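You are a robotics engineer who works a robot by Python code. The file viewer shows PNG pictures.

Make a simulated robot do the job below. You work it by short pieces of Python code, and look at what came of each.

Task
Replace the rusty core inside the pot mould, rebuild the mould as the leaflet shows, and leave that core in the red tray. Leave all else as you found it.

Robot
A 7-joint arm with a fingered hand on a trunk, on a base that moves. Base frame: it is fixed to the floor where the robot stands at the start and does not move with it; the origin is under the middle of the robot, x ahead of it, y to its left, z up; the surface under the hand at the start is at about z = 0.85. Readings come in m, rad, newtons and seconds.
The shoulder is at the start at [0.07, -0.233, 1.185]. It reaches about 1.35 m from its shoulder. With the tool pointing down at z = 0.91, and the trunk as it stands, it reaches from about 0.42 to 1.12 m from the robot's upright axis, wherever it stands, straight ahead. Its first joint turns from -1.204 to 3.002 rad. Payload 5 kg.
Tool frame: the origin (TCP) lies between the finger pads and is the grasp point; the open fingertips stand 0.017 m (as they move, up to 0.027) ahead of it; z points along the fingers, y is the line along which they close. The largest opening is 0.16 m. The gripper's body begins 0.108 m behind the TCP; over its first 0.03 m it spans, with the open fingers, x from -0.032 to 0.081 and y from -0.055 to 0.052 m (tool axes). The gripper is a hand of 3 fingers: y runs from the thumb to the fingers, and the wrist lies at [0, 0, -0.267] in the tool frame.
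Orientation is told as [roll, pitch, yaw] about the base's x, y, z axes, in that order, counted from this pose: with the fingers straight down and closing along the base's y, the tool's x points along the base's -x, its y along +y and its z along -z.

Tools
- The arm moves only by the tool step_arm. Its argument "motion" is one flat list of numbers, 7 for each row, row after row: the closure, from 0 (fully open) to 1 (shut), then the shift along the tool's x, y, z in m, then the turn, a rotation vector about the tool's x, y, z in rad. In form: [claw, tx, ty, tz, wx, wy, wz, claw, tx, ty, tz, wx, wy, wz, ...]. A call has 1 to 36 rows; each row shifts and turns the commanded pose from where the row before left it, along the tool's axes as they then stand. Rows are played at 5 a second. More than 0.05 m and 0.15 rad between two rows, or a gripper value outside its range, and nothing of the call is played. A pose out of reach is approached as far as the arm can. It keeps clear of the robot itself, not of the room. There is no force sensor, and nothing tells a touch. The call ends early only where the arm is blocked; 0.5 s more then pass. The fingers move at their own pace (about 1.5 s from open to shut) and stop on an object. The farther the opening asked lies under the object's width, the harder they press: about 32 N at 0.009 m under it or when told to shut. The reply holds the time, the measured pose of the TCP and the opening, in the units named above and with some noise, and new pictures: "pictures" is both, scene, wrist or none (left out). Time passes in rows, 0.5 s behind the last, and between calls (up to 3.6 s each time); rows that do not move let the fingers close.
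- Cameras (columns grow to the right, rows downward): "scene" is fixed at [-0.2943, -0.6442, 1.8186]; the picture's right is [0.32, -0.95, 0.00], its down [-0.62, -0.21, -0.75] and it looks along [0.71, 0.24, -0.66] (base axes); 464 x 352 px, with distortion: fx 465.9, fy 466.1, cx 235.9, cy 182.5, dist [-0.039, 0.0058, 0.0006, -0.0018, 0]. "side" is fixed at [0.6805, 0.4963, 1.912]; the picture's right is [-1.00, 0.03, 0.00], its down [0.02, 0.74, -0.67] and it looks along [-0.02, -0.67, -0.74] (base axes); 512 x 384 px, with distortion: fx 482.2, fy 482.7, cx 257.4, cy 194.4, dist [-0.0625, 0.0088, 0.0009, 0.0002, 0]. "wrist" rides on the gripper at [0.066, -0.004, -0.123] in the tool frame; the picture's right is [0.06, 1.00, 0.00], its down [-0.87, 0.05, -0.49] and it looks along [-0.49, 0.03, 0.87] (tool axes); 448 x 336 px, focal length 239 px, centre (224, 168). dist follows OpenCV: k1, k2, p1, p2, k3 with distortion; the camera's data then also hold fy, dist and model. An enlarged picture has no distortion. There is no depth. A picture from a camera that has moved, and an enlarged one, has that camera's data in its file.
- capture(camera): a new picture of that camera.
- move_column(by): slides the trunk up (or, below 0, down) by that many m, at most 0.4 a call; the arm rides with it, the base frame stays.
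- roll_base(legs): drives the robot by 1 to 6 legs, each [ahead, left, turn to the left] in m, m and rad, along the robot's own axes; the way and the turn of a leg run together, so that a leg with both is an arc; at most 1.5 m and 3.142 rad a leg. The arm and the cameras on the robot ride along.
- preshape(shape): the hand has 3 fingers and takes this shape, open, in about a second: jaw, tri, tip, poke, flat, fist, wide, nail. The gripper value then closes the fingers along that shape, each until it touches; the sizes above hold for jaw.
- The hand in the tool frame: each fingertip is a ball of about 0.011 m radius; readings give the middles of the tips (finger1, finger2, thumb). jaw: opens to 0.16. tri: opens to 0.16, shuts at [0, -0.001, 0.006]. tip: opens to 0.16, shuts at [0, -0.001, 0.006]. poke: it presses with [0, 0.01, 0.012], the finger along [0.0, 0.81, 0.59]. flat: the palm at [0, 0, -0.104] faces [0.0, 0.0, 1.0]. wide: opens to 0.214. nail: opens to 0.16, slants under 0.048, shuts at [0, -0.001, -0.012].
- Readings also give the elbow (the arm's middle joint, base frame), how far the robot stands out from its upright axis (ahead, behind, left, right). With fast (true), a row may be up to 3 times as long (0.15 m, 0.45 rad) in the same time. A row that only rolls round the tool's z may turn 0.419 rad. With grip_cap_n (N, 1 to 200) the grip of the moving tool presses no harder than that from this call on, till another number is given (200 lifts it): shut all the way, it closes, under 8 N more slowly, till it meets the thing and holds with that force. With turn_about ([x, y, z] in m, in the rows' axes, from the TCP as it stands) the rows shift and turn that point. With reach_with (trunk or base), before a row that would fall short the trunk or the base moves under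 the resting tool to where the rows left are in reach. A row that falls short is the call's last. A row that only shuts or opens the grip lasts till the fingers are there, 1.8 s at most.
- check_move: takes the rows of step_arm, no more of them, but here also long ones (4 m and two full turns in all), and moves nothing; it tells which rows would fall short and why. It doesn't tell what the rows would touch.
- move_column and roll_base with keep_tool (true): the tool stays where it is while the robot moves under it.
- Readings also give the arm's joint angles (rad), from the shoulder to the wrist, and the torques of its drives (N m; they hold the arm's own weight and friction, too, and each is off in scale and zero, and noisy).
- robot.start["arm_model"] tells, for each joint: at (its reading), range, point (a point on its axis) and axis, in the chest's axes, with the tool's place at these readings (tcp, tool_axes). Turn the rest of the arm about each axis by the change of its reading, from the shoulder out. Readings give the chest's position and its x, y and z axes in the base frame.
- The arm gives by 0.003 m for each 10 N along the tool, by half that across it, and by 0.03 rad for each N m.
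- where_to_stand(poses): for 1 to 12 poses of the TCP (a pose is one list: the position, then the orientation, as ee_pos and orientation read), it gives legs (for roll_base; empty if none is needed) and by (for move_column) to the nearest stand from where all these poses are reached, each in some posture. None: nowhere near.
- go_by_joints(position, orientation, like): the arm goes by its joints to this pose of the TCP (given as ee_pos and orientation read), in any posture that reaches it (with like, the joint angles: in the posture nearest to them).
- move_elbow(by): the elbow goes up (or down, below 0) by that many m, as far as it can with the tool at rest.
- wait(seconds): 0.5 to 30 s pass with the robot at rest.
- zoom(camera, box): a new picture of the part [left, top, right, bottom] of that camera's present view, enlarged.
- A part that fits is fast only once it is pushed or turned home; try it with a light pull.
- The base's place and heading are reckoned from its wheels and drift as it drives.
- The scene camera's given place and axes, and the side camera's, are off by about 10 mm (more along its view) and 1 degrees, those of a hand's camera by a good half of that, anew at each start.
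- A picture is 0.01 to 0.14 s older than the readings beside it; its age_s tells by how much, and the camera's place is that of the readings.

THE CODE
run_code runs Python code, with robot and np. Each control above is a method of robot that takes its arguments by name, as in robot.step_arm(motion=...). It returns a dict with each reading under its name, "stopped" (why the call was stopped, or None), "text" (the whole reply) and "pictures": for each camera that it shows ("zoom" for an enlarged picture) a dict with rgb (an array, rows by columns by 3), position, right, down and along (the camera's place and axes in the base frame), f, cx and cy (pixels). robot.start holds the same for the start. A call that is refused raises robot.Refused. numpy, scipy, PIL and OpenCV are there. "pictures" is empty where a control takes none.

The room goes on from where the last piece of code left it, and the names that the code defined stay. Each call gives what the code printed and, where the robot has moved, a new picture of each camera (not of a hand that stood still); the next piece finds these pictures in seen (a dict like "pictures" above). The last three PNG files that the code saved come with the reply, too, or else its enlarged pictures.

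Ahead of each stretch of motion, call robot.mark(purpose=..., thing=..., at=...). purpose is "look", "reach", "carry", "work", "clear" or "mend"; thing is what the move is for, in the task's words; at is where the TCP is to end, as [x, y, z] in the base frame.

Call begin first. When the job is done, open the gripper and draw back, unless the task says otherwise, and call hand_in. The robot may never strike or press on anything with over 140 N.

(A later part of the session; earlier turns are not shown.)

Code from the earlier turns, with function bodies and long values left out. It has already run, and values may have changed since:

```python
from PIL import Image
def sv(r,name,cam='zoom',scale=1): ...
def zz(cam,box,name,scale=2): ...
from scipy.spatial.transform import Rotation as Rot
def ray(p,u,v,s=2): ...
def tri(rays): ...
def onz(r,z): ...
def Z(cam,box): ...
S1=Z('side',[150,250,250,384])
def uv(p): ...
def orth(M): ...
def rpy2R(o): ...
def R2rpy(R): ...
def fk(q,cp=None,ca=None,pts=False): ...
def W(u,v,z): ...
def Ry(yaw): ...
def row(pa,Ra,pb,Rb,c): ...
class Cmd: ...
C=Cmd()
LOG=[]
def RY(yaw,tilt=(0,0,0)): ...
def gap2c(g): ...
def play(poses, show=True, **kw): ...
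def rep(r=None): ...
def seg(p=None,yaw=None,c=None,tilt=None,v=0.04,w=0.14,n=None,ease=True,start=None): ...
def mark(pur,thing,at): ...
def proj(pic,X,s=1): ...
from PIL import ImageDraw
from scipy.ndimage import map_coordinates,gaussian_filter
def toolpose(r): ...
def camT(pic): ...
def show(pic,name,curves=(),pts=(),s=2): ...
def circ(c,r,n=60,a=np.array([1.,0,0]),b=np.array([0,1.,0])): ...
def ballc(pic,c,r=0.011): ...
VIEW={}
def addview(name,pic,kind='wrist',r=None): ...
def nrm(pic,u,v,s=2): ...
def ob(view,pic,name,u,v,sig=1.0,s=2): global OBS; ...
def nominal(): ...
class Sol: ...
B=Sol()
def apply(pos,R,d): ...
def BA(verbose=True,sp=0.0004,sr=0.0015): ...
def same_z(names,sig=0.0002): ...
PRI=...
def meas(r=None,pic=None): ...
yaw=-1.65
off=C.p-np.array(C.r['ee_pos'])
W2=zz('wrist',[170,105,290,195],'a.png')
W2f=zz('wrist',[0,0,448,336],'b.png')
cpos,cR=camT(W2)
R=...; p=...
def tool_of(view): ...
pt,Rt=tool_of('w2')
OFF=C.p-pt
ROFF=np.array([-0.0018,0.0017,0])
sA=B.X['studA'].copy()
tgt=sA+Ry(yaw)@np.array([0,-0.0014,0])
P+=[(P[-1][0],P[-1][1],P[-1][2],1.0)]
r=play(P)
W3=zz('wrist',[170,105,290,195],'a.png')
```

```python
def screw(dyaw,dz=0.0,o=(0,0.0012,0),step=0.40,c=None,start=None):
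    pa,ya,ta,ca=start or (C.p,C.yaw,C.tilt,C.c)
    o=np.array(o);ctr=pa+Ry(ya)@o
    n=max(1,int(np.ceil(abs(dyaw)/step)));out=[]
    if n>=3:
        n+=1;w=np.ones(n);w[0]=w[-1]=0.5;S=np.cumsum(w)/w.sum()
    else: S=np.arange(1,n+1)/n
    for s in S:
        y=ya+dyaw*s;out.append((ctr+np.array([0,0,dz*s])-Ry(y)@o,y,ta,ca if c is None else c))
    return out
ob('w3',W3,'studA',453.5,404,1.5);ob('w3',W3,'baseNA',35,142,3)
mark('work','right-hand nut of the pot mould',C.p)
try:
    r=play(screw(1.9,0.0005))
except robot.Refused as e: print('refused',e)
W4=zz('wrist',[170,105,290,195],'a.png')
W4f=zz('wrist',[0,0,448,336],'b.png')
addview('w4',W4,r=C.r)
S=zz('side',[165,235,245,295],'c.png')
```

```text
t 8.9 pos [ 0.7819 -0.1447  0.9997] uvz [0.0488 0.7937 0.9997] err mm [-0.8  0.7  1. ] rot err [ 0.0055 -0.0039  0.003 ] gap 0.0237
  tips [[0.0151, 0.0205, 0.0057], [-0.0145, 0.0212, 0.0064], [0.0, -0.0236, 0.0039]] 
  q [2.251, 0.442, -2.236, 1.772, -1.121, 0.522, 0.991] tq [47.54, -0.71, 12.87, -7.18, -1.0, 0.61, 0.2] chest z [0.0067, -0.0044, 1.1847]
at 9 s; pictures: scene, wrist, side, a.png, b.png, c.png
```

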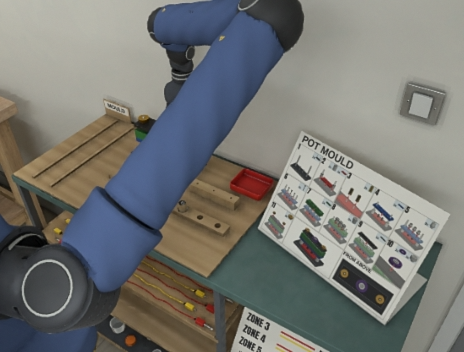

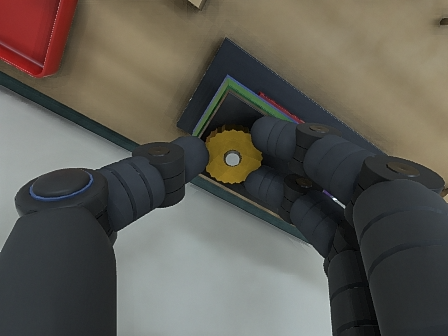

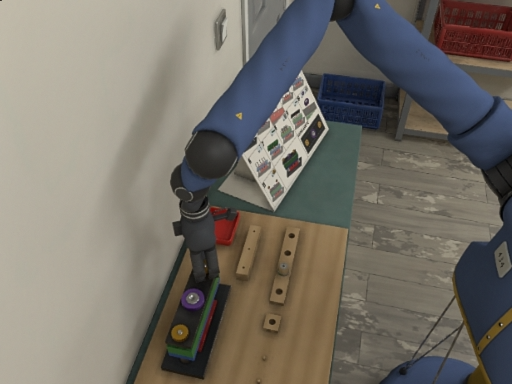

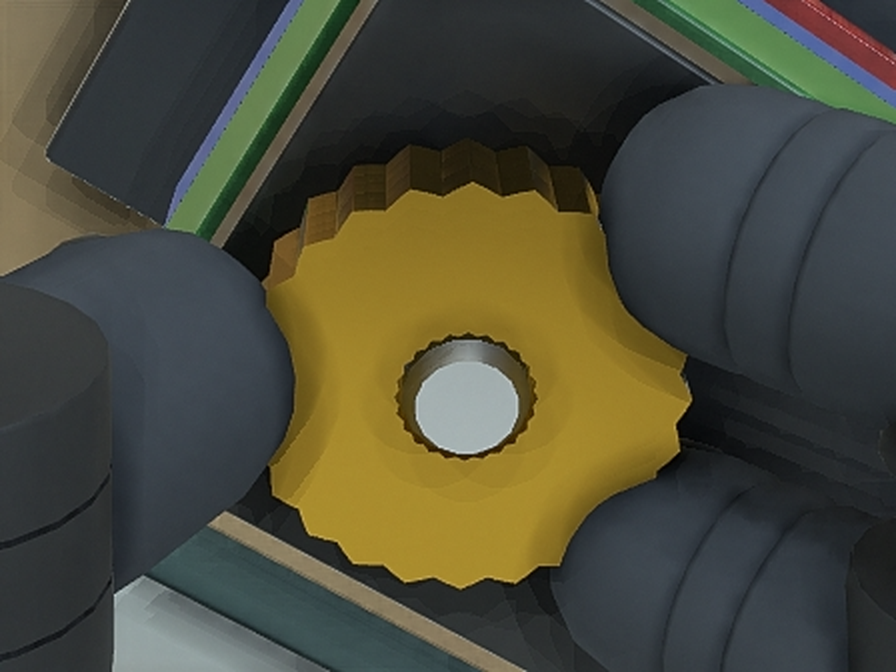

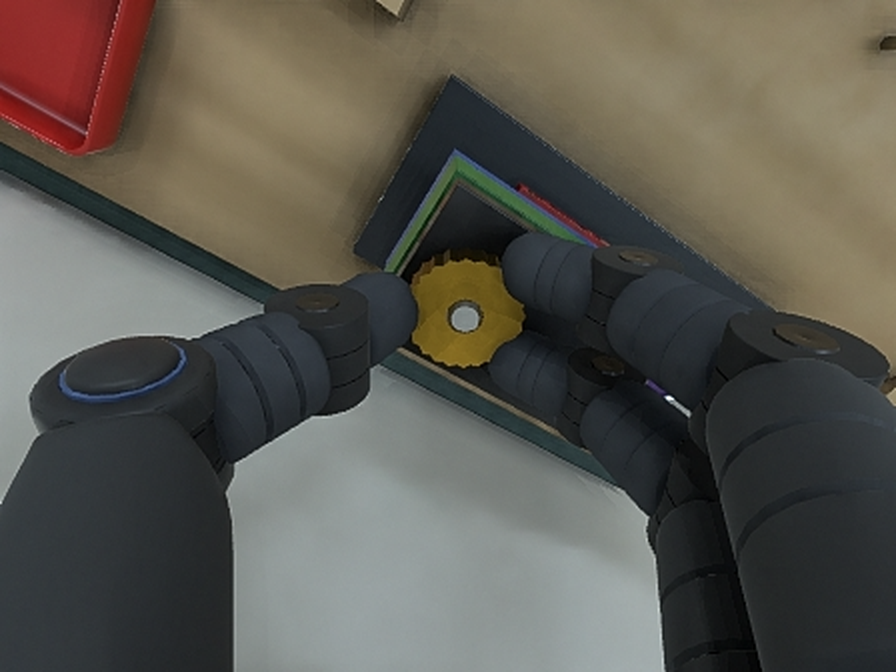

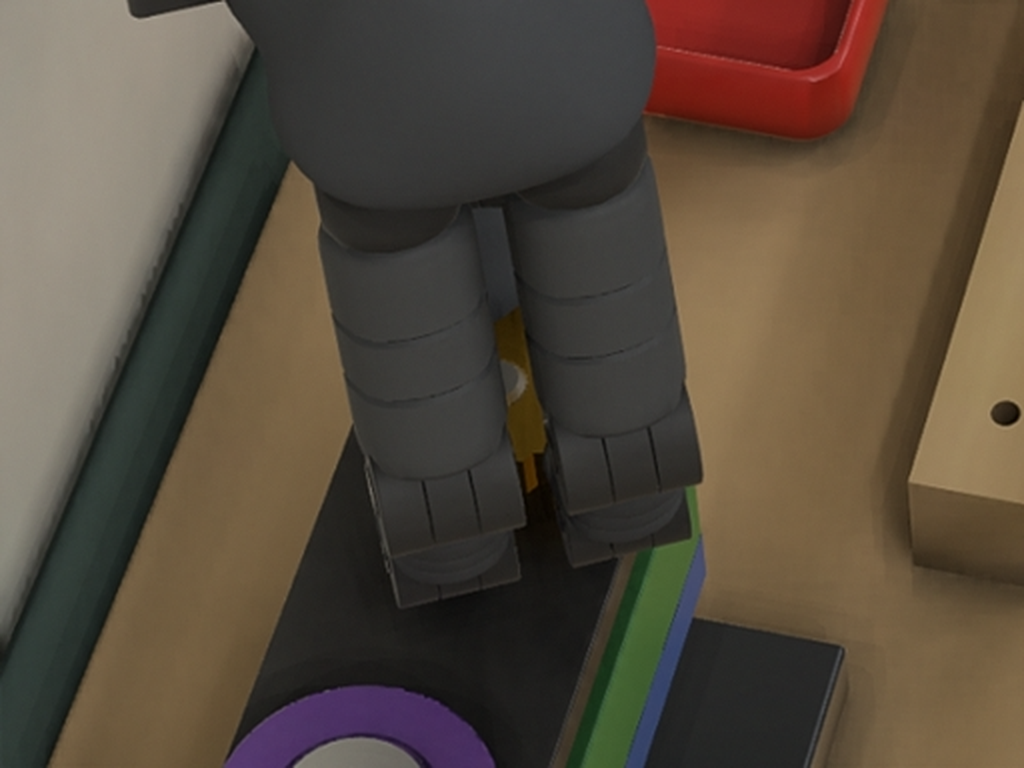

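```python
ob('w4',W4,'studA',467,408,1.5);ob('w4',W4,'baseFA',47,157,3);ob('w4',W4f,'baseNA',451,75,1.5);ob('w4',W4f,'topNA',458,182,1.5)
r=play(screw(1.3,0.0008))
W5=zz('wrist',[170,105,290,195],'a.png')
W5f=zz('wrist',[0,0,448,336],'b.png')
W5g=zz('wrist',[150,150,330,285],'c.png')
addview('w5',W5,r=C.r)
```

```text
t 10.3 pos [ 0.7834 -0.1413  1.0005] uvz [0.0524 0.7943 1.0005] err mm [-0.2  2.9  1. ] rot err [0.0048 0.0003 0.006 ] gap 0.0236
  tips [[0.0151, 0.0205, 0.0057], [-0.0145, 0.0212, 0.0064], [0.0, -0.0236, 0.0039]] 
  q [2.262, 0.429, -2.255, 1.768, -1.103, 0.538, -0.305] tq [50.28, 0.92, 13.03, -7.62, -2.06, 0.57, 0.3] chest z [0.0069, -0.0042, 1.1845]
at 10 s; pictures: scene, wrist, side, a.png, b.png, c.png
```

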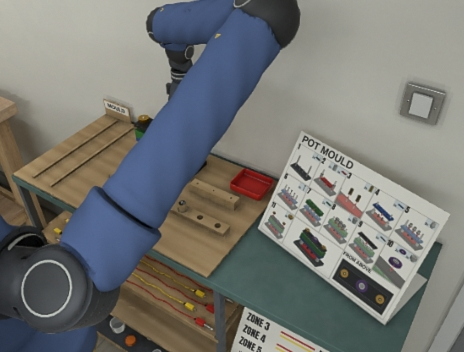

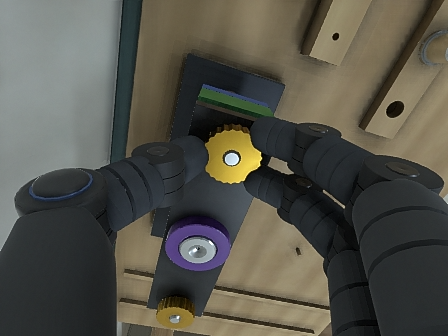

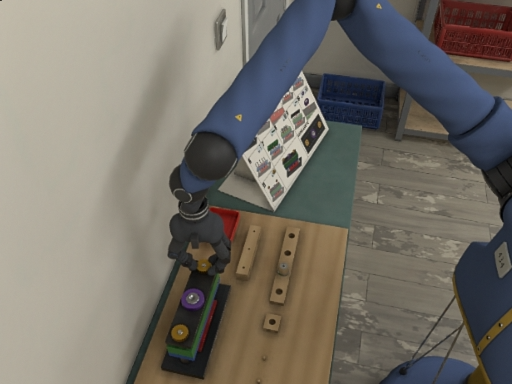

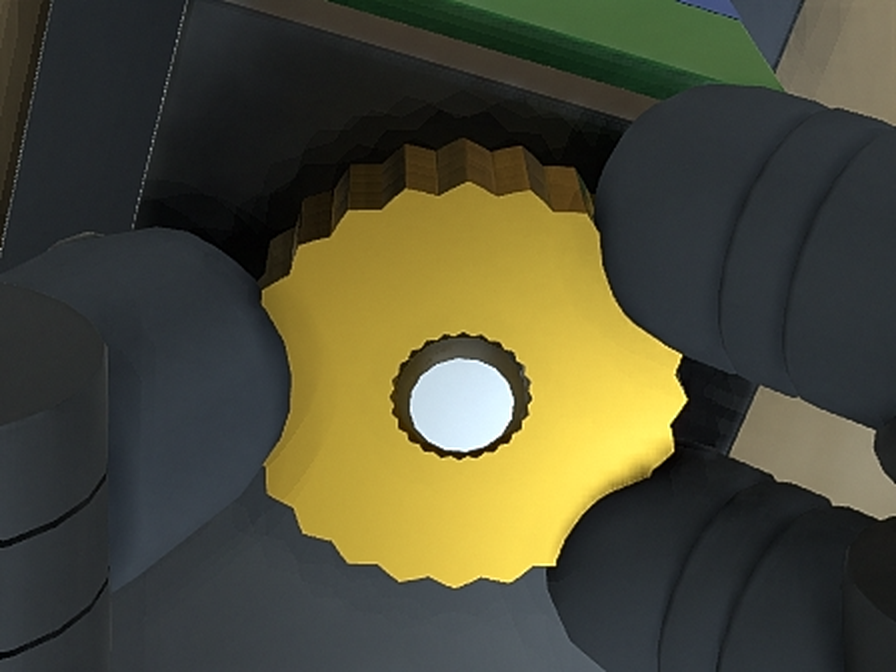

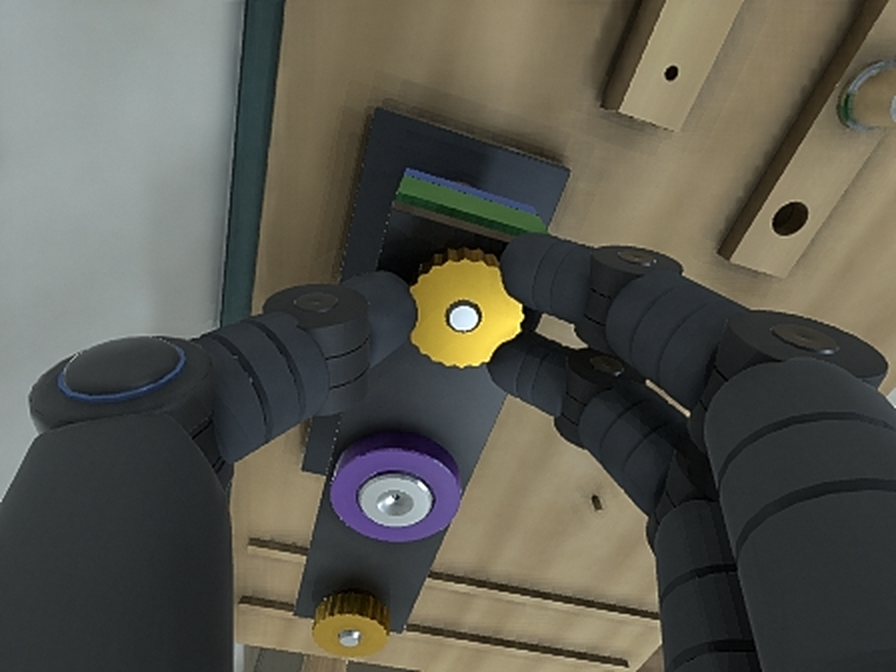

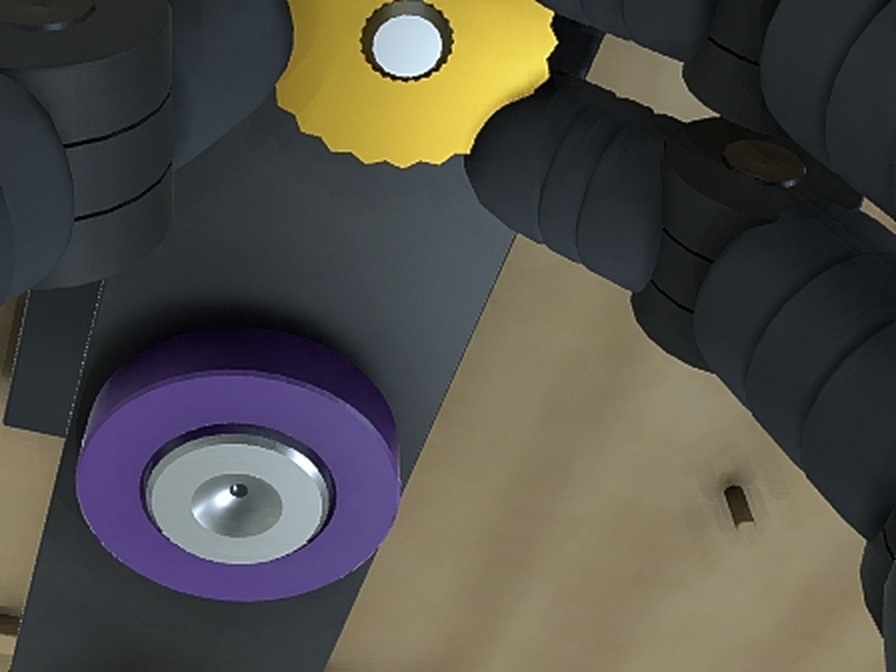

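```python
def fix(pic,view=None,kind='wrist'):
    # picture with the adjusted camera pose
    if view in B.cams: pos,R=B.cams[view]
    else: pos,R=apply(*camT(pic),{'wrist':B.he,'side':B.side,'scene':B.scene}[kind])
    q=dict(pic);q.update(position=pos,right=R[:,0],down=R[:,1],along=R[:,2]);return q
def zat(cam,X,half=None,view=None):
    full=fix(robot.capture(camera=cam)['pictures'][cam],view,cam);c=proj(full,X)
    H,Wd=full['rgb'].shape[:2];half=half or Wd/12;hh=half*H/Wd
    x0=float(np.clip(c[0]-half,0,Wd-2*half));y0=float(np.clip(c[1]-hh,0,H-2*hh))
    return fix(Z(cam,[x0,y0,x0+2*half,y0+2*hh]),view,cam)
TILES={}
def tiles(view,pts,name='a.png',cam='wrist',half=None,T=112):
    ims=[];TILES.clear()
    for n,X in pts.items():
        pic=zat(cam,X,half,view);c=proj(pic,X);H,Wd=pic['rgb'].shape[:2]
        x0=int(np.clip(c[0]-T/2,0,Wd-T));y0=int(np.clip(c[1]-T/2,0,H-T))
        q=dict(pic);q['rgb']=pic['rgb'][y0:y0+T,x0:x0+T];q['cx']-=x0;q['cy']-=y0
        g=np.clip((q['rgb']/255.)**0.7*255,0,255);q2=dict(q);q2['rgb']=g
        im=show(q2,None,pts=[X]);ImageDraw.Draw(im).text((3,3),n,fill=(255,255,0));i=len(ims);ims.append(im)
        TILES[n]=(q,(i%4)*2*T,(i//4)*2*T)
    out=Image.new('RGB',(8*T,2*T*((len(ims)+3)//4)))
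    for i,im in enumerate(ims): out.paste(im,((i%4)*2*T,(i//4)*2*T))
    out.save(name)
def obt(view,d,sig=1.5):
    for n,(a,b) in d.items():
        q,x0,y0=TILES[n];ob(view,q,n,a-x0,b-y0,sig)
ob('w5',W5,'studA',462,405,1.5)
for n,a,b in [('baseFA',376,107),('baseNA',570,168),('pin3',671,73),('rack4',790,217),('studB',349,638),('baseFB',303,470),('topFB',294,616),('topNB',402,633),('peg2',599,508)]: ob('w5',W5f,n,a,b,1.5)
ob('side',S1,'baseFB',291,670,1.5)
PRI[2]=same_z(['baseNA','baseNB','baseFA','baseFB'])
BA()
tiles('w5',{n:B.X[n] for n in ['baseFA','baseNA','pin3','rack4','studB','baseFB','topFB','topNB','peg2','topFA']})
```

```text
he [-0.0039  0.0034  0.0034  0.0058  0.005  -0.0037] sd [0.0004 0.0005 0.0011 0.0017 0.0018 0.0032]
side [ 0.0062 -0.0094 -0.0035  0.0035 -0.0028  0.0052] scene [-0.0005 -0.0039  0.0031  0.0039  0.0137  0.0064]
    studA [ 0.7814 -0.1412  1.0009] uv [0.052  0.7923] sd mm [0.2 0.2 1.1]
   baseNA [ 0.7247 -0.1626  0.874 ] uv [0.0176 0.7425] sd mm [0.4 0.4 1.5]
   baseNB [0.7852 0.0686 0.8741] uv [0.2565 0.7452] sd mm [0.9 1.  1.5]
     peg1 [0.6496 0.0281 0.8723] uv [0.1844 0.6235] sd mm [0.8 1.  1.5]
     peg2 [0.6634 0.0813 0.8722] uv [0.2394 0.624 ] sd mm [0.9 1.1 1.5]
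    block [ 0.6266 -0.0588  0.8737] uv [0.0945 0.6223] sd mm [0.7 0.8 1.5]
    rack4 [ 0.6046 -0.1414  0.8734] uv [0.0091 0.6209] sd mm [0.7 0.7 1.4]
  newcore [ 0.5895 -0.1991  0.8995] uv [-0.0506  0.6202] sd mm [0.8 0.8 1.5]
    rack2 [ 0.5742 -0.2577  0.8735] uv [-0.1111  0.6194] sd mm [0.9 0.9 1.5]
    rack1 [ 0.5601 -0.3159  0.8735] uv [-0.171   0.6199] sd mm [1.1 1.  1.5]
     pin1 [ 0.6609 -0.3219  0.8896] uv [-0.1525  0.7191] sd mm [0.8 0.8 1.4]
     pin2 [ 0.6764 -0.2639  0.8896] uv [-0.0924  0.7201] sd mm [0.7 0.7 1.4]
     pin3 [ 0.6921 -0.2056  0.8896] uv [-0.0321  0.7213] sd mm [0.6 0.6 1.4]
    topNA [ 0.7494 -0.1536  0.982 ] uv [0.0323 0.7643] sd mm [0.3 0.3 1.2]
    topFA [ 0.8032 -0.1675  0.9823] uv [0.0318 0.8199] sd mm [0.3 0.3 1.2]
    studB [0.8245 0.0234 1.0007] uv [0.2222 0.7944] sd mm [0.8 0.9 1.1]
    topNB [0.8021 0.0495 0.9823] uv [0.2421 0.7663] sd mm [0.9 0.9 1.2]
    topFB [0.8559 0.0361 0.9823] uv [0.2421 0.8217] sd mm [1.  1.  1.2]
   baseFA [ 0.8217 -0.1866  0.8741] uv [0.0177 0.8424] sd mm [0.6 0.6 1.5]
   baseFB [0.8802 0.045  0.8742] uv [0.2566 0.8432] sd mm [1.2 1.1 1.5]
big [('w0', 'baseNA', 4.1)]
w0 [-0.1  0.1  0.  -0.2 -0.   1.4]; w1 [ 0.  -0.1 -0.1 -1.2 -0.3  2.3]; w2 [-1.2 -0.   0.1  0.3  0.6  0.6]; w3 [ 0.5  0.   0.  -0.   0.2 -0. ]; w4 [ 0.3  0.3  0.2  0.7  0.9 -0.4]; w5 [  0.   -0.4  -0.2  -0.4  -0.  -11.6];
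at 10 s; pictures: a.png
```

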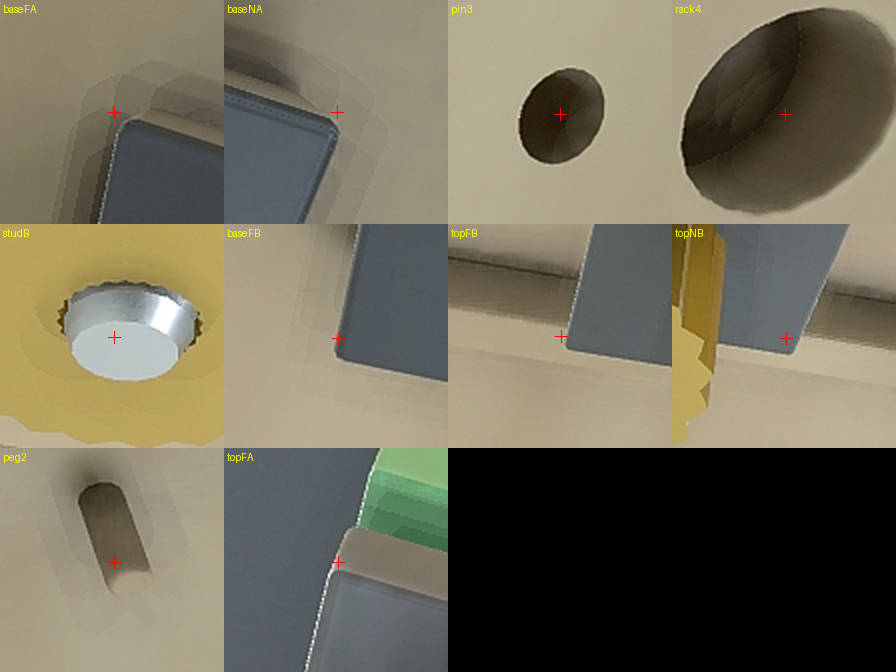

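```python
obt('w5',{'baseFA':(121,122),'baseNA':(339,133),'pin3':(562,116),'rack4':(790,110),'studB':(125,351),'baseFB':(335,358),'topFB':(566,349),'topNB':(793,354),'peg2':(130,585),'topFA':(333,569)},3)
r=play(screw(2.5,0.0008))
W6=zz('wrist',[170,105,290,195],'a.png')
W6f=zz('wrist',[0,0,448,336],'b.png')
addview('w6',W6,r=C.r)
print(r['text'])
BA(sr=np.array([.0015,.0015,.005]))
```

```text
t 12.3 pos [ 0.7792 -0.1417  1.0018] uvz [0.051  0.7903 1.0018] err mm [-2.2  1.8  1.5] rot err [-0.0008 -0.0035  0.0042] gap 0.0234
  tips [[0.0151, 0.0205, 0.0057], [-0.0151, 0.0207, 0.0059], [0.0001, -0.0236, 0.004]] 
  q [2.367, 0.349, -2.435, 1.798, -0.899, 0.6, -2.728] tq [48.56, 1.66, 10.59, -10.99, -0.59, -0.08, 0.22] chest z [0.005, -0.0033, 1.1845]
time: 12.3
ee_pos: [0.7792, -0.1417, 1.0018]
orientation: [0.003, -0.001, -2.229]
finger_gap: 0.0234
shape: jaw
fingertips: [[0.0151, 0.0205, 0.0057], [-0.0151, 0.0207, 0.0059], [0.0001, -0.0236, 0.004]]
joint angles: [2.367, 0.349, -2.435, 1.798, -0.899, 0.6, -2.728]
joint torques: [48.56, 1.66, 10.59, -10.99, -0.59, -0.08, 0.22]
elbow: [0.4666, -0.3989, 1.5458]
joints allow a turn about the tool's z of: [5.76, -0.349]
trunk travel left (down, up): [-0.575, 0.365]
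robot x, y, heading: [0.0016, 0.004, 0.002]
stands out: [0.853, 0.28, 0.28, 0.499]
chest position: [0.005, -0.0033, 1.1845]
chest axes: [[1.0, 0.0, -0.0047], [0.0, 1.0, 0.0027], [0.0047, -0.0027, 1.0]]
he [-0.0036  0.0039  0.0035  0.0094  0.0028 -0.0001] sd [0.0004 0.0005 0.0011 0.0016 0.0021 0.0037]
side [ 0.0053 -0.012  -0.0046  0.0011 -0.0015  0.0071] scene [-0.0006 -0.0034  0.0054  0.0032  0.0129  0.0128]
    studA [ 0.7813 -0.1412  1.0007] uv [0.052  0.7923] sd mm [0.2 0.2 1.1]
   baseNA [ 0.7244 -0.1617  0.8745] uv [0.0184 0.742 ] sd mm [0.4 0.4 1.4]
   baseNB [0.7854 0.0689 0.8745] uv [0.2569 0.7454] sd mm [0.9 0.9 1.4]
     peg1 [0.6497 0.0288 0.8729] uv [0.1851 0.6235] sd mm [0.8 1.  1.4]
     peg2 [0.6637 0.0822 0.8729] uv [0.2404 0.6241] sd mm [0.9 1.1 1.4]
    block [ 0.6264 -0.0583  0.8739] uv [0.095  0.6219] sd mm [0.7 0.8 1.5]
    rack4 [ 0.6043 -0.141   0.8729] uv [0.0094 0.6204] sd mm [0.7 0.7 1.4]
  newcore [ 0.5892 -0.1987  0.8991] uv [-0.0503  0.6197] sd mm [0.8 0.8 1.4]
    rack2 [ 0.5736 -0.2572  0.8729] uv [-0.1108  0.6188] sd mm [0.9 0.9 1.4]
    rack1 [ 0.5594 -0.3155  0.8729] uv [-0.1708  0.6191] sd mm [1.1 1.  1.4]
     pin1 [ 0.6607 -0.3216  0.8891] uv [-0.1522  0.7188] sd mm [0.8 0.8 1.4]
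     pin2 [ 0.6759 -0.2636  0.8891] uv [-0.0923  0.7196] sd mm [0.7 0.7 1.4]
     pin3 [ 0.6914 -0.2055  0.8892] uv [-0.0322  0.7206] sd mm [0.5 0.5 1.4]
    topNA [ 0.7493 -0.1535  0.9818] uv [0.0323 0.7642] sd mm [0.3 0.3 1.1]
    topFA [ 0.8032 -0.1674  0.982 ] uv [0.0319 0.8199] sd mm [0.3 0.3 1.1]
    studB [0.8248 0.0231 1.0005] uv [0.2219 0.7948] sd mm [0.8 0.8 1.1]
    topNB [0.8028 0.0493 0.982 ] uv [0.2421 0.767 ] sd mm [0.8 0.9 1.1]
    topFB [0.8566 0.0355 0.9819] uv [0.2417 0.8226] sd mm [0.9 0.9 1.1]
   baseFA [ 0.8209 -0.1871  0.8745] uv [0.0171 0.8417] sd mm [0.4 0.4 1.4]
   baseFB [0.8816 0.0449 0.8745] uv [0.2568 0.8445] sd mm [1.  0.9 1.4]
big [('w0', 'baseNA', 4.6)]
w0 [ 0.1  0.1  0.1  1.6 -1.   4.2]; w1 [ 0.  -0.1  0.  -1.   0.2  7.7]; w2 [-1.2  0.   0.1  0.4  0.9  4.9]; w3 [ 0.5  0.1  0.  -0.1  0.5 -0.4]; w4 [ 0.2  0.3  0.1  0.8  0.4 -4.5]; w5 [ -0.   -0.5  -0.5  -2.5  -0.7 -14.8]; w6 [-0.  0.  0.  0.  0.  0.];
at 12 s; pictures: scene, wrist, side, a.png, b.png
```

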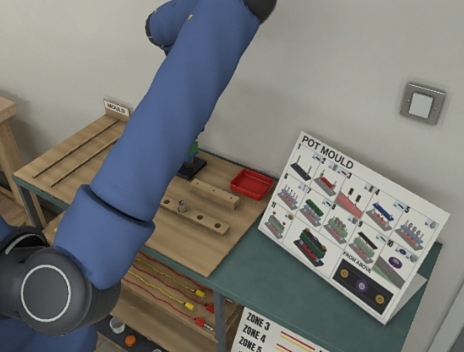

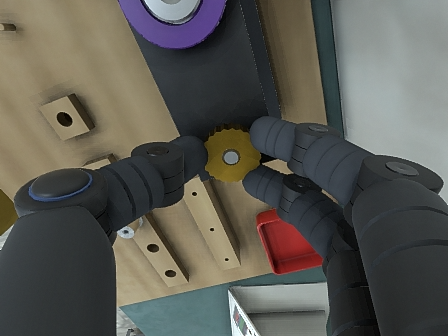

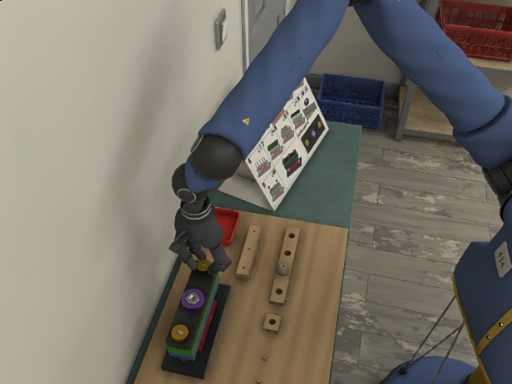

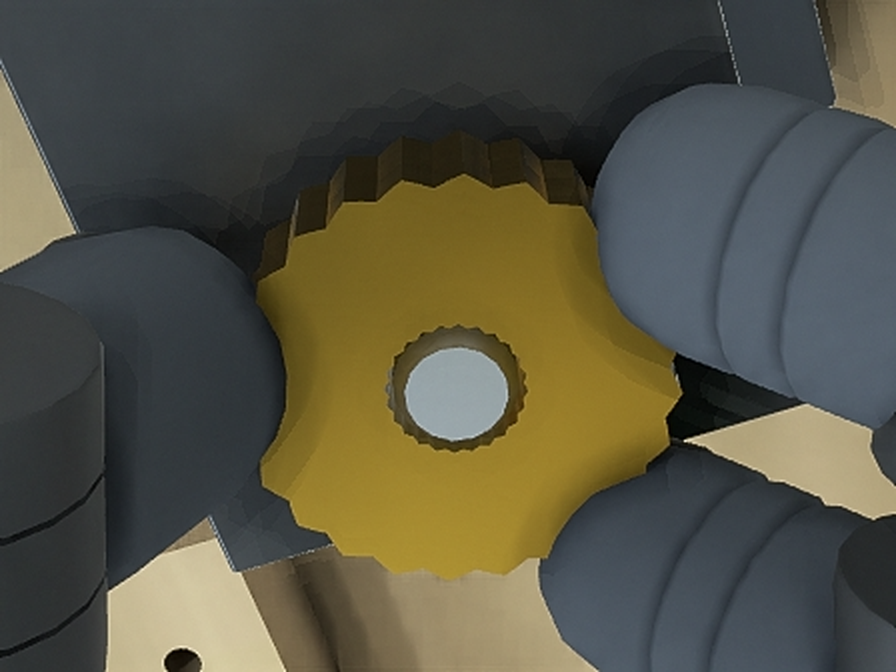

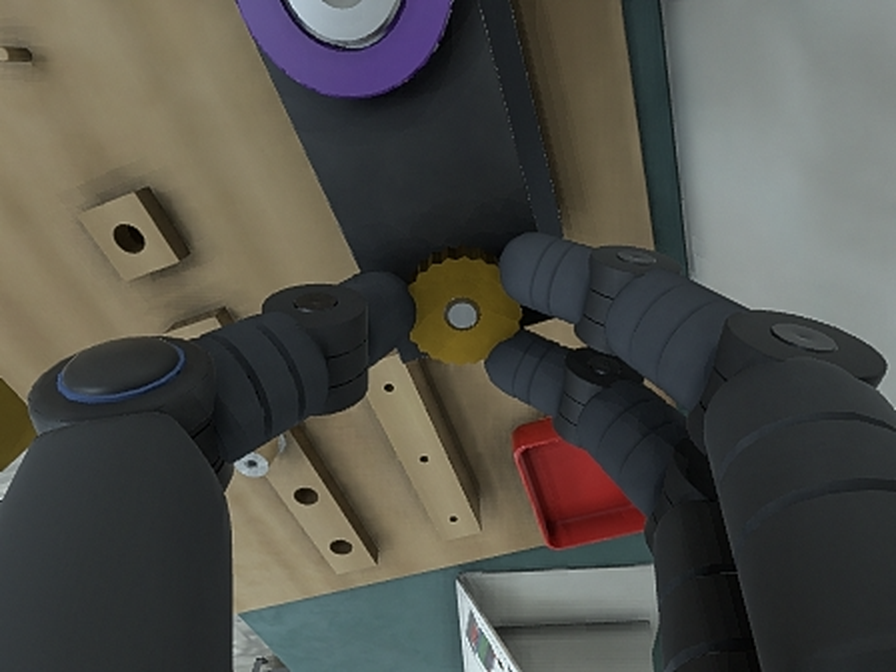

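```python
ob('w6',W6,'studA',457,394,1.5);ob('w6',W6,'topNA',233,571,3);ob('w6',W6,'baseFA',835,103,3)
tiles('w6',{n:B.X[n] for n in ['peg1','block','newcore','rack2','rack1','pin1','pin2','pin3']},'t.png')
TILES6=dict(TILES)
YLO,YHI=-1.70,4.10
def hold(c,start=None):
    pa,ya,ta,ca=start or (C.p,C.yaw,C.tilt,C.c);return [(pa,ya,ta,c)]
def cycle_off(z0,rise=0.0014,pull=0.002,yend=None):
    P=hold(gap2c(0.040))
    P+=screw(YLO-C.yaw,z0-C.p[2],start=P[-1],step=0.415)
    P+=hold(1.0,P[-1])
    Q=screw((yend or YHI)-YLO,rise,start=P[-1],step=0.415)
    for k in range(1,4):
        p,y,t,c=Q[-k];Q[-k]=(p+np.array([0,0,pull*(4-k)/3]),y,t,c)
    return P+Q
zA=C.p[2]-0.0007
print(zA)
r=play(cycle_off(zA));zA+=0.0014
W7=zz('wrist',[170,105,290,195],'a.png')
S=zz('scene',[130,105,190,150],'c.png')
```

```text
0.9996026698632235
t 21.8 pos [ 0.7809 -0.1427  1.0051] uvz [0.0505 0.7922 1.0051] err mm [-0.5  0.8  2.1] rot err [-0.0009  0.0014  0.0062] gap 0.0256
  tips [[0.0151, 0.0205, 0.0057], [-0.015, 0.0202, 0.0049], [0.0008, -0.023, 0.0038]] 
  q [2.41, 0.3, -2.517, 1.803, -0.796, 0.639, -2.74] tq [49.29, 3.37, 9.06, -13.63, -0.91, -0.77, 0.46] chest z [0.0048, -0.0049, 1.185]
at 22 s; pictures: scene, wrist, side, t.png, a.png, c.png
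```

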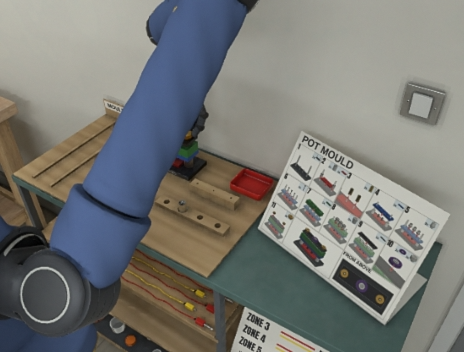

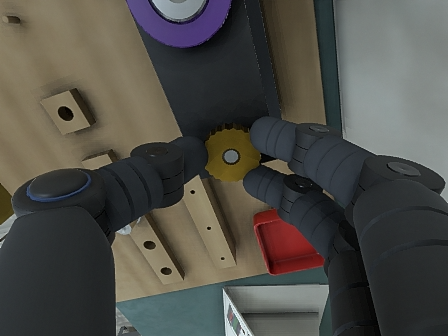

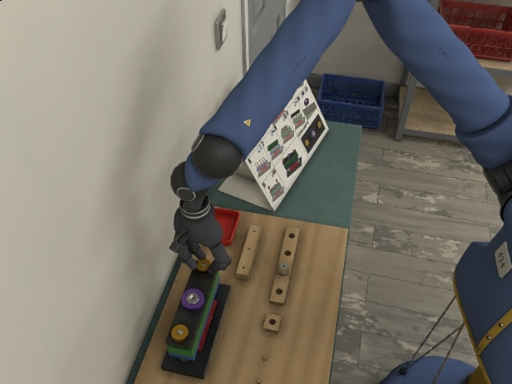

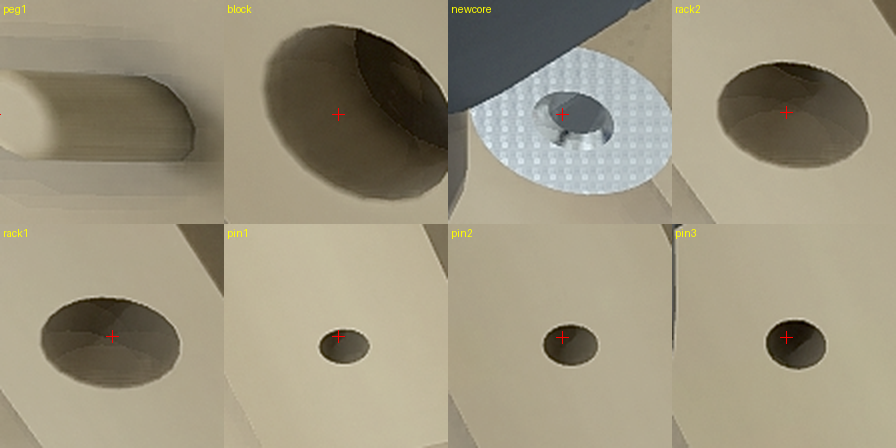

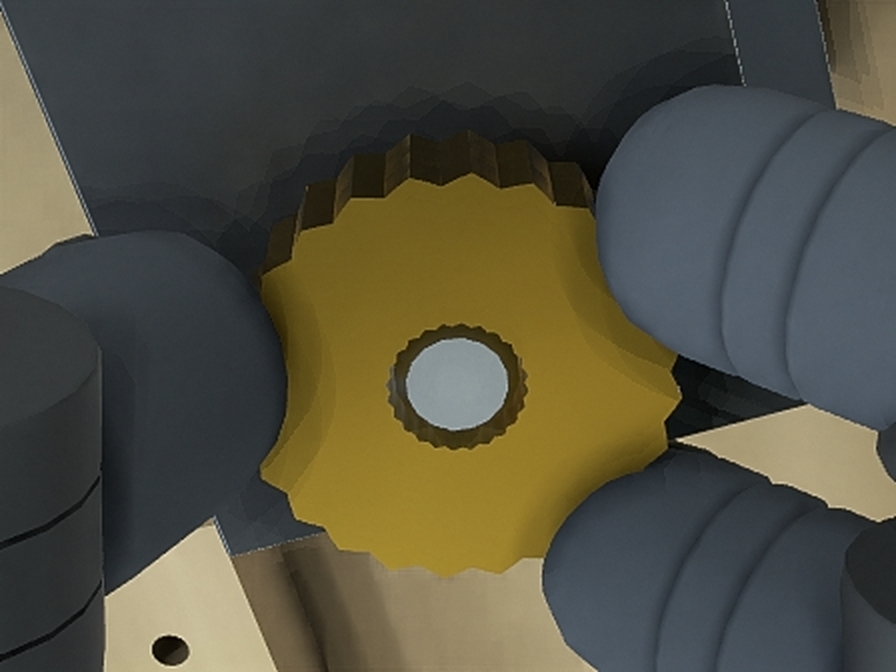

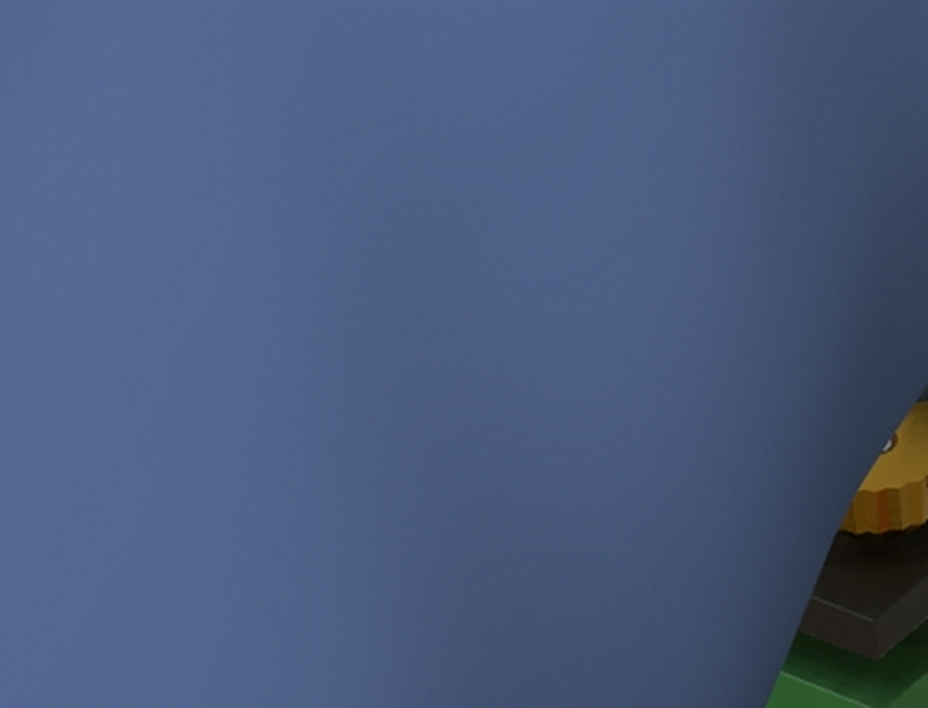

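```python
TILES.clear();TILES.update(TILES6)
obt('w6',{'peg1':(10,112),'block':(360,112),'newcore':(573,121),'rack2':(793,115),'rack1':(110,342),'pin1':(344,346),'pin2':(571,345),'pin3':(796,344)},2)
from scipy import ndimage as ndi
def studoff(pic):
    im=gaussian_filter(pic['rgb'].astype(float),(0.7,0.7,0));R_,G_,B_=im[...,0],im[...,1],im[...,2]
    yel=(R_>1.6*B_+10)
    sub=np.zeros(yel.shape,bool);sub[120:260,170:290]=True
    lvl=np.median(R_[yel&sub])
    top=yel&(R_>0.72*lvl)
    lab,n=ndi.label(top);k=np.argmax(np.bincount(lab[sub&top]));top=lab==k
    hole=ndi.binary_fill_holes(top)&~top
    lab,n=ndi.label(hole)
    if n==0: return None
    k=1+np.argmax(np.bincount(lab.ravel())[1:]);hole=lab==k
    ys,xs=np.nonzero(hole);hc=np.array([xs.mean(),ys.mean()])
    stud=hole&(B_>0.8*R_)&(B_>0.6*B_[hole].max())
    if stud.sum()<10: return hc*2+.5,None
    col=stud[:,int(hc[0])-6:int(hc[0])+7];low=np.mean([np.nonzero(c)[0].max() for c in col.T if c.any()] or [np.nan])
    return np.round(hc*2+.5,1),round(float((low-hc[1])*2),1)
for w in [W3,W4,W5,W6,W7]: print(studoff(w))
prev=studoff(W7)[1];histA=[]
for i in range(3):
    r=play(cycle_off(zA));zA+=0.0014
    Wk=zz('wrist',[170,105,290,195],'a.png');s=studoff(Wk);print('stroke',i+3,s);histA.append(Wk)
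    if r['stopped'] or s is None or s[1] is None or abs(s[1]-prev+9)>4: break
    prev=s[1]
S=zz('side',[165,235,245,295],'c.png')
```

```text
(array([452.1, 390.1]), 58.4)
(array([465.8, 395.9]), 56.2)
(array([460.2, 395.5]), 53.6)
(array([455.6, 387.8]), 50.4)
(array([456.8, 386. ]), 41.7)
t 31.2 pos [ 0.779  -0.1416  1.0052] uvz [0.0511 0.7901 1.0052] err mm [-2.4  1.9  0.8] rot err [0.003  0.0036 0.0062] gap 0.0243
  tips [[0.0151, 0.0205, 0.0057], [-0.0154, 0.02, 0.0057], [0.0008, -0.023, 0.0038]] 
  q [2.41, 0.305, -2.513, 1.801, -0.799, 0.641, -2.745] tq [49.7, 1.3, 9.74, -13.62, -0.73, -0.63, 0.09] chest z [0.0046, -0.0045, 1.1851]
stroke 3 (array([458.1, 380.4]), 33.6)
t 40.5 pos [ 0.7793 -0.1422  1.0066] uvz [0.0506 0.7906 1.0066] err mm [-2.1  1.3  0.8] rot err [ 0.0032 -0.0014  0.0072] gap 0.0245
  tips [[0.0149, 0.0226, 0.0054], [-0.0145, 0.0191, 0.0061], [0.0, -0.0239, 0.0034]] 
  q [2.412, 0.307, -2.513, 1.805, -0.799, 0.635, -2.742] tq [52.22, -0.21, 12.28, -14.22, 0.32, -0.82, 0.21] chest z [0.0061, -0.0039, 1.1835]
stroke 4 (array([459.9, 377.1]), 17.2)
at 40 s; pictures: scene, wrist, side, a.png, c.png
```

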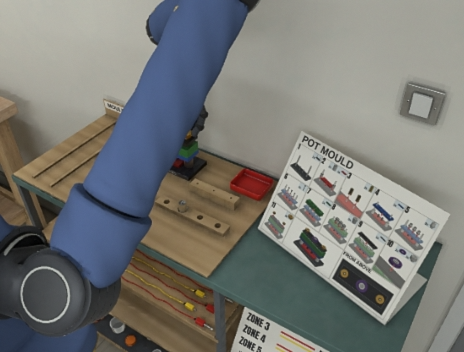

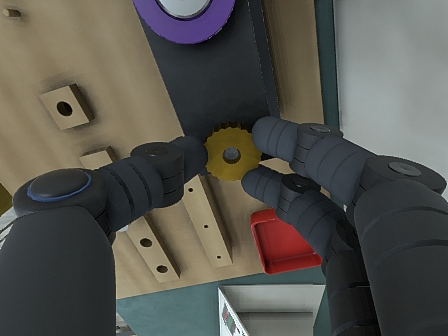

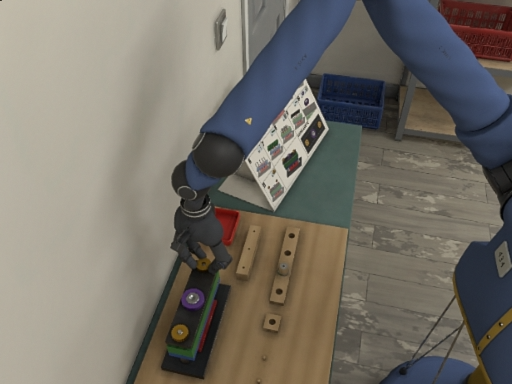

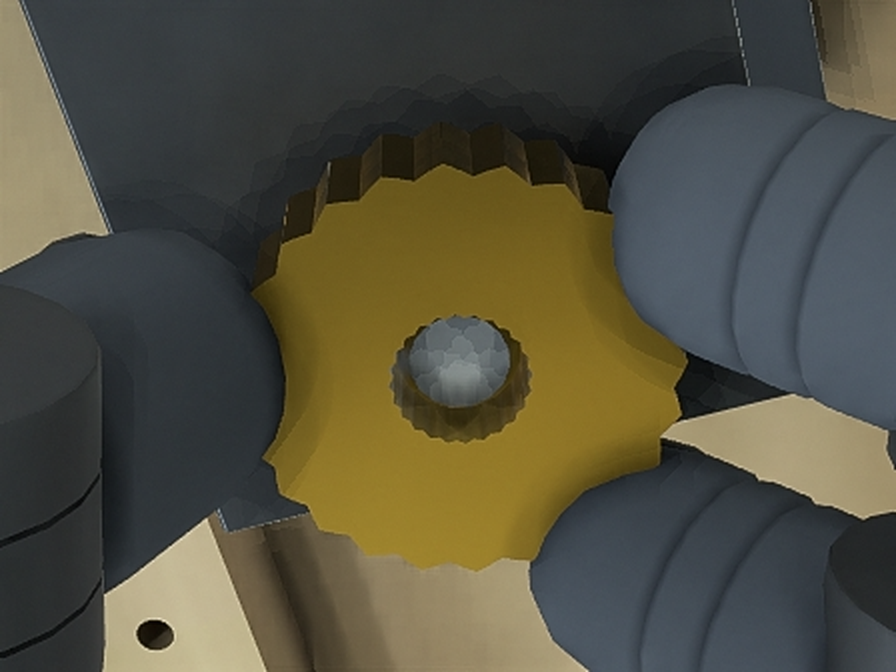

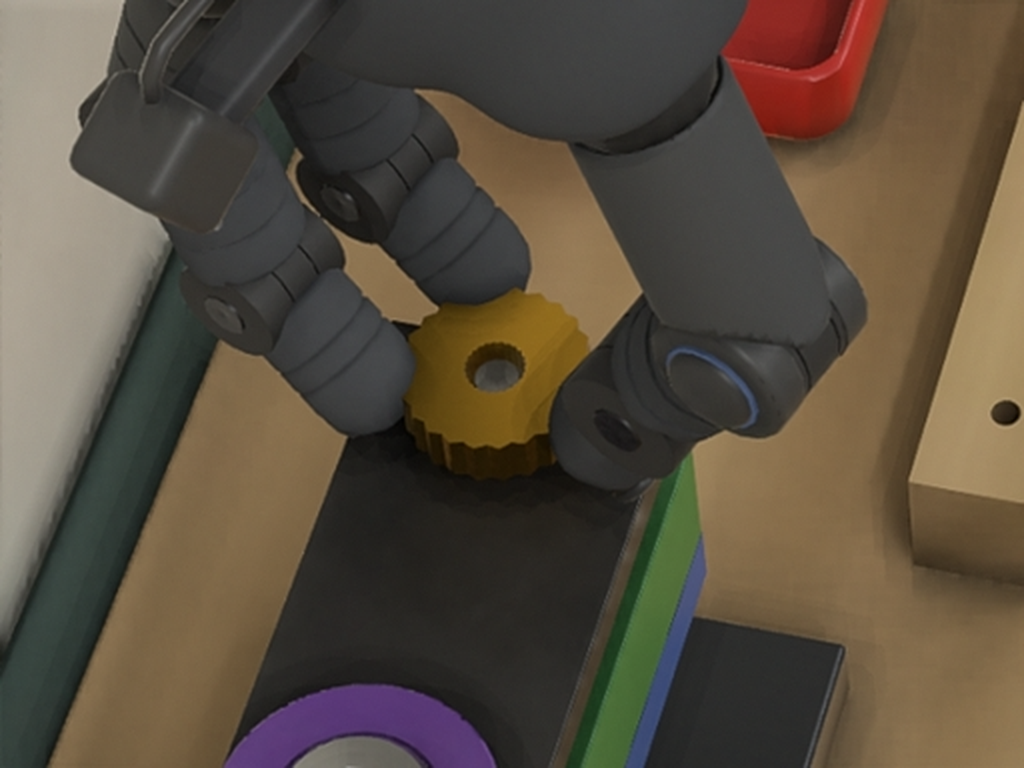

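```python
def studoff(pic):
    im=gaussian_filter(pic['rgb'].astype(float),(0.7,0.7,0));R_,G_,B_=im[...,0],im[...,1],im[...,2]
    yel=(R_>1.6*B_+10)
    sub=np.zeros(yel.shape,bool);sub[120:260,170:290]=True
    lvl=np.median(R_[yel&sub])
    top=yel&(R_>0.76*lvl)
    lab,n=ndi.label(top);k=np.argmax(np.bincount(lab[sub&top]));top=lab==k
    hole=ndi.binary_fill_holes(top)&~top
    lab,n=ndi.label(hole)
    if n==0: return None
    k=1+np.argmax(np.bincount(lab.ravel())[1:]);hole=lab==k
    ys,xs=np.nonzero(hole);hc=np.array([xs.mean(),ys.mean()])
    stud=hole&(B_>0.95*R_)
    if stud.sum()<10: return hc*2+.5,None
    col=stud[:,int(hc[0])-6:int(hc[0])+7];low=np.mean([np.nonzero(c)[0].max() for c in col.T if c.any()] or [np.nan])
    return np.round(hc*2+.5,1),round(float((low-hc[1])*2),1)
def strip(ws,name):
    out=Image.new('RGB',(300*len(ws),300))
    for i,w in enumerate(ws): out.paste(Image.fromarray(w['rgb'][145:245,180:280].astype(np.uint8)).resize((300,300),Image.LANCZOS),(300*i,0))
    out.save(name)
for w in [W3,W4,W5,W6,W7]+histA: print(studoff(w))
strip([W6,W7]+histA,'a.png')
```

```text
(array([452.1, 390. ]), 58.0)
(array([465.8, 395.9]), 55.8)
(array([460.2, 395.5]), 54.4)
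(array([455.7, 387.9]), 50.0)
(array([456.9, 386.1]), 41.5)
(array([458.1, 380.4]), 33.3)
(array([460. , 377.5]), 24.2)
at 40 s; pictures: a.png
```

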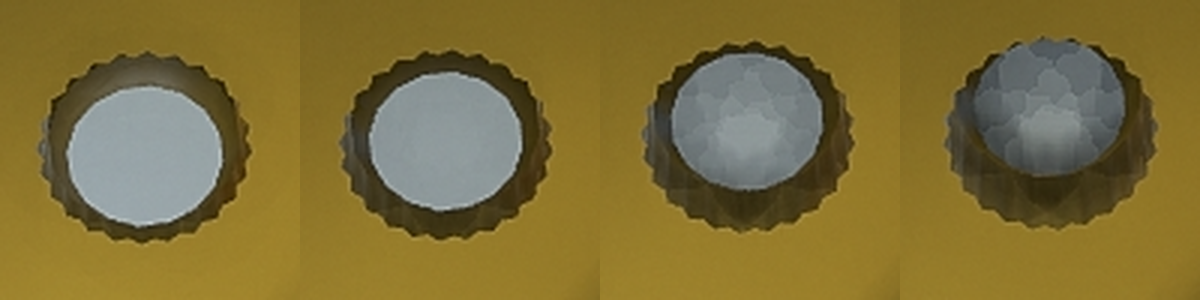

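```python
prev=24.2
for i in range(3):
    r=play(cycle_off(zA));zA+=0.0014
    Wk=zz('wrist',[170,105,290,195],'a.png');s=studoff(Wk);print('stroke',len(histA)+3,s);histA.append(Wk)
    if r['stopped'] or s is None or s[1] is None or abs(s[1]-prev+8.4)>3.5: break
    prev=s[1]
strip(histA[-4:],'b.png')
S=zz('side',[165,235,245,295],'c.png')
```

```text
t 49.7 pos [ 0.7795 -0.1424  1.012 ] uvz [0.0504 0.7908 1.012 ] err mm [-1.9  1.1  4.8] rot err [ 0.0038 -0.0006  0.0072] gap 0.0251
  tips [[0.0149, 0.0226, 0.0054], [-0.0153, 0.0209, 0.0061], [0.0003, -0.0231, 0.0036]] 
  q [2.417, 0.309, -2.512, 1.799, -0.805, 0.646, -2.749] tq [49.09, -0.08, 9.25, -12.5, -0.35, -0.45, 0.28] chest z [0.0055, -0.0042, 1.1838]
stroke 5 (array([463.7, 376.1]), nan)
t 59.3 pos [ 0.781  -0.1432  1.0142] uvz [0.05   0.7924 1.0142] err mm [-0.4  0.3  5.6] rot err [ 0.0032 -0.0015 -0.0018] gap 0.0215
  tips [[0.0146, 0.0168, 0.0046], [-0.0156, 0.0173, 0.0042], [0.0002, -0.016, 0.0009]] 
  q [2.417, 0.311, -2.506, 1.798, -0.813, 0.646, -2.745] tq [44.21, 0.0, 9.08, -9.01, -0.53, 0.47, 0.06] chest z [0.0053, -0.0025, 1.1843]
stroke 6 (array([528.5, 258.5]), None)
at 59 s; pictures: scene, wrist, side, a.png, b.png, c.png
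```

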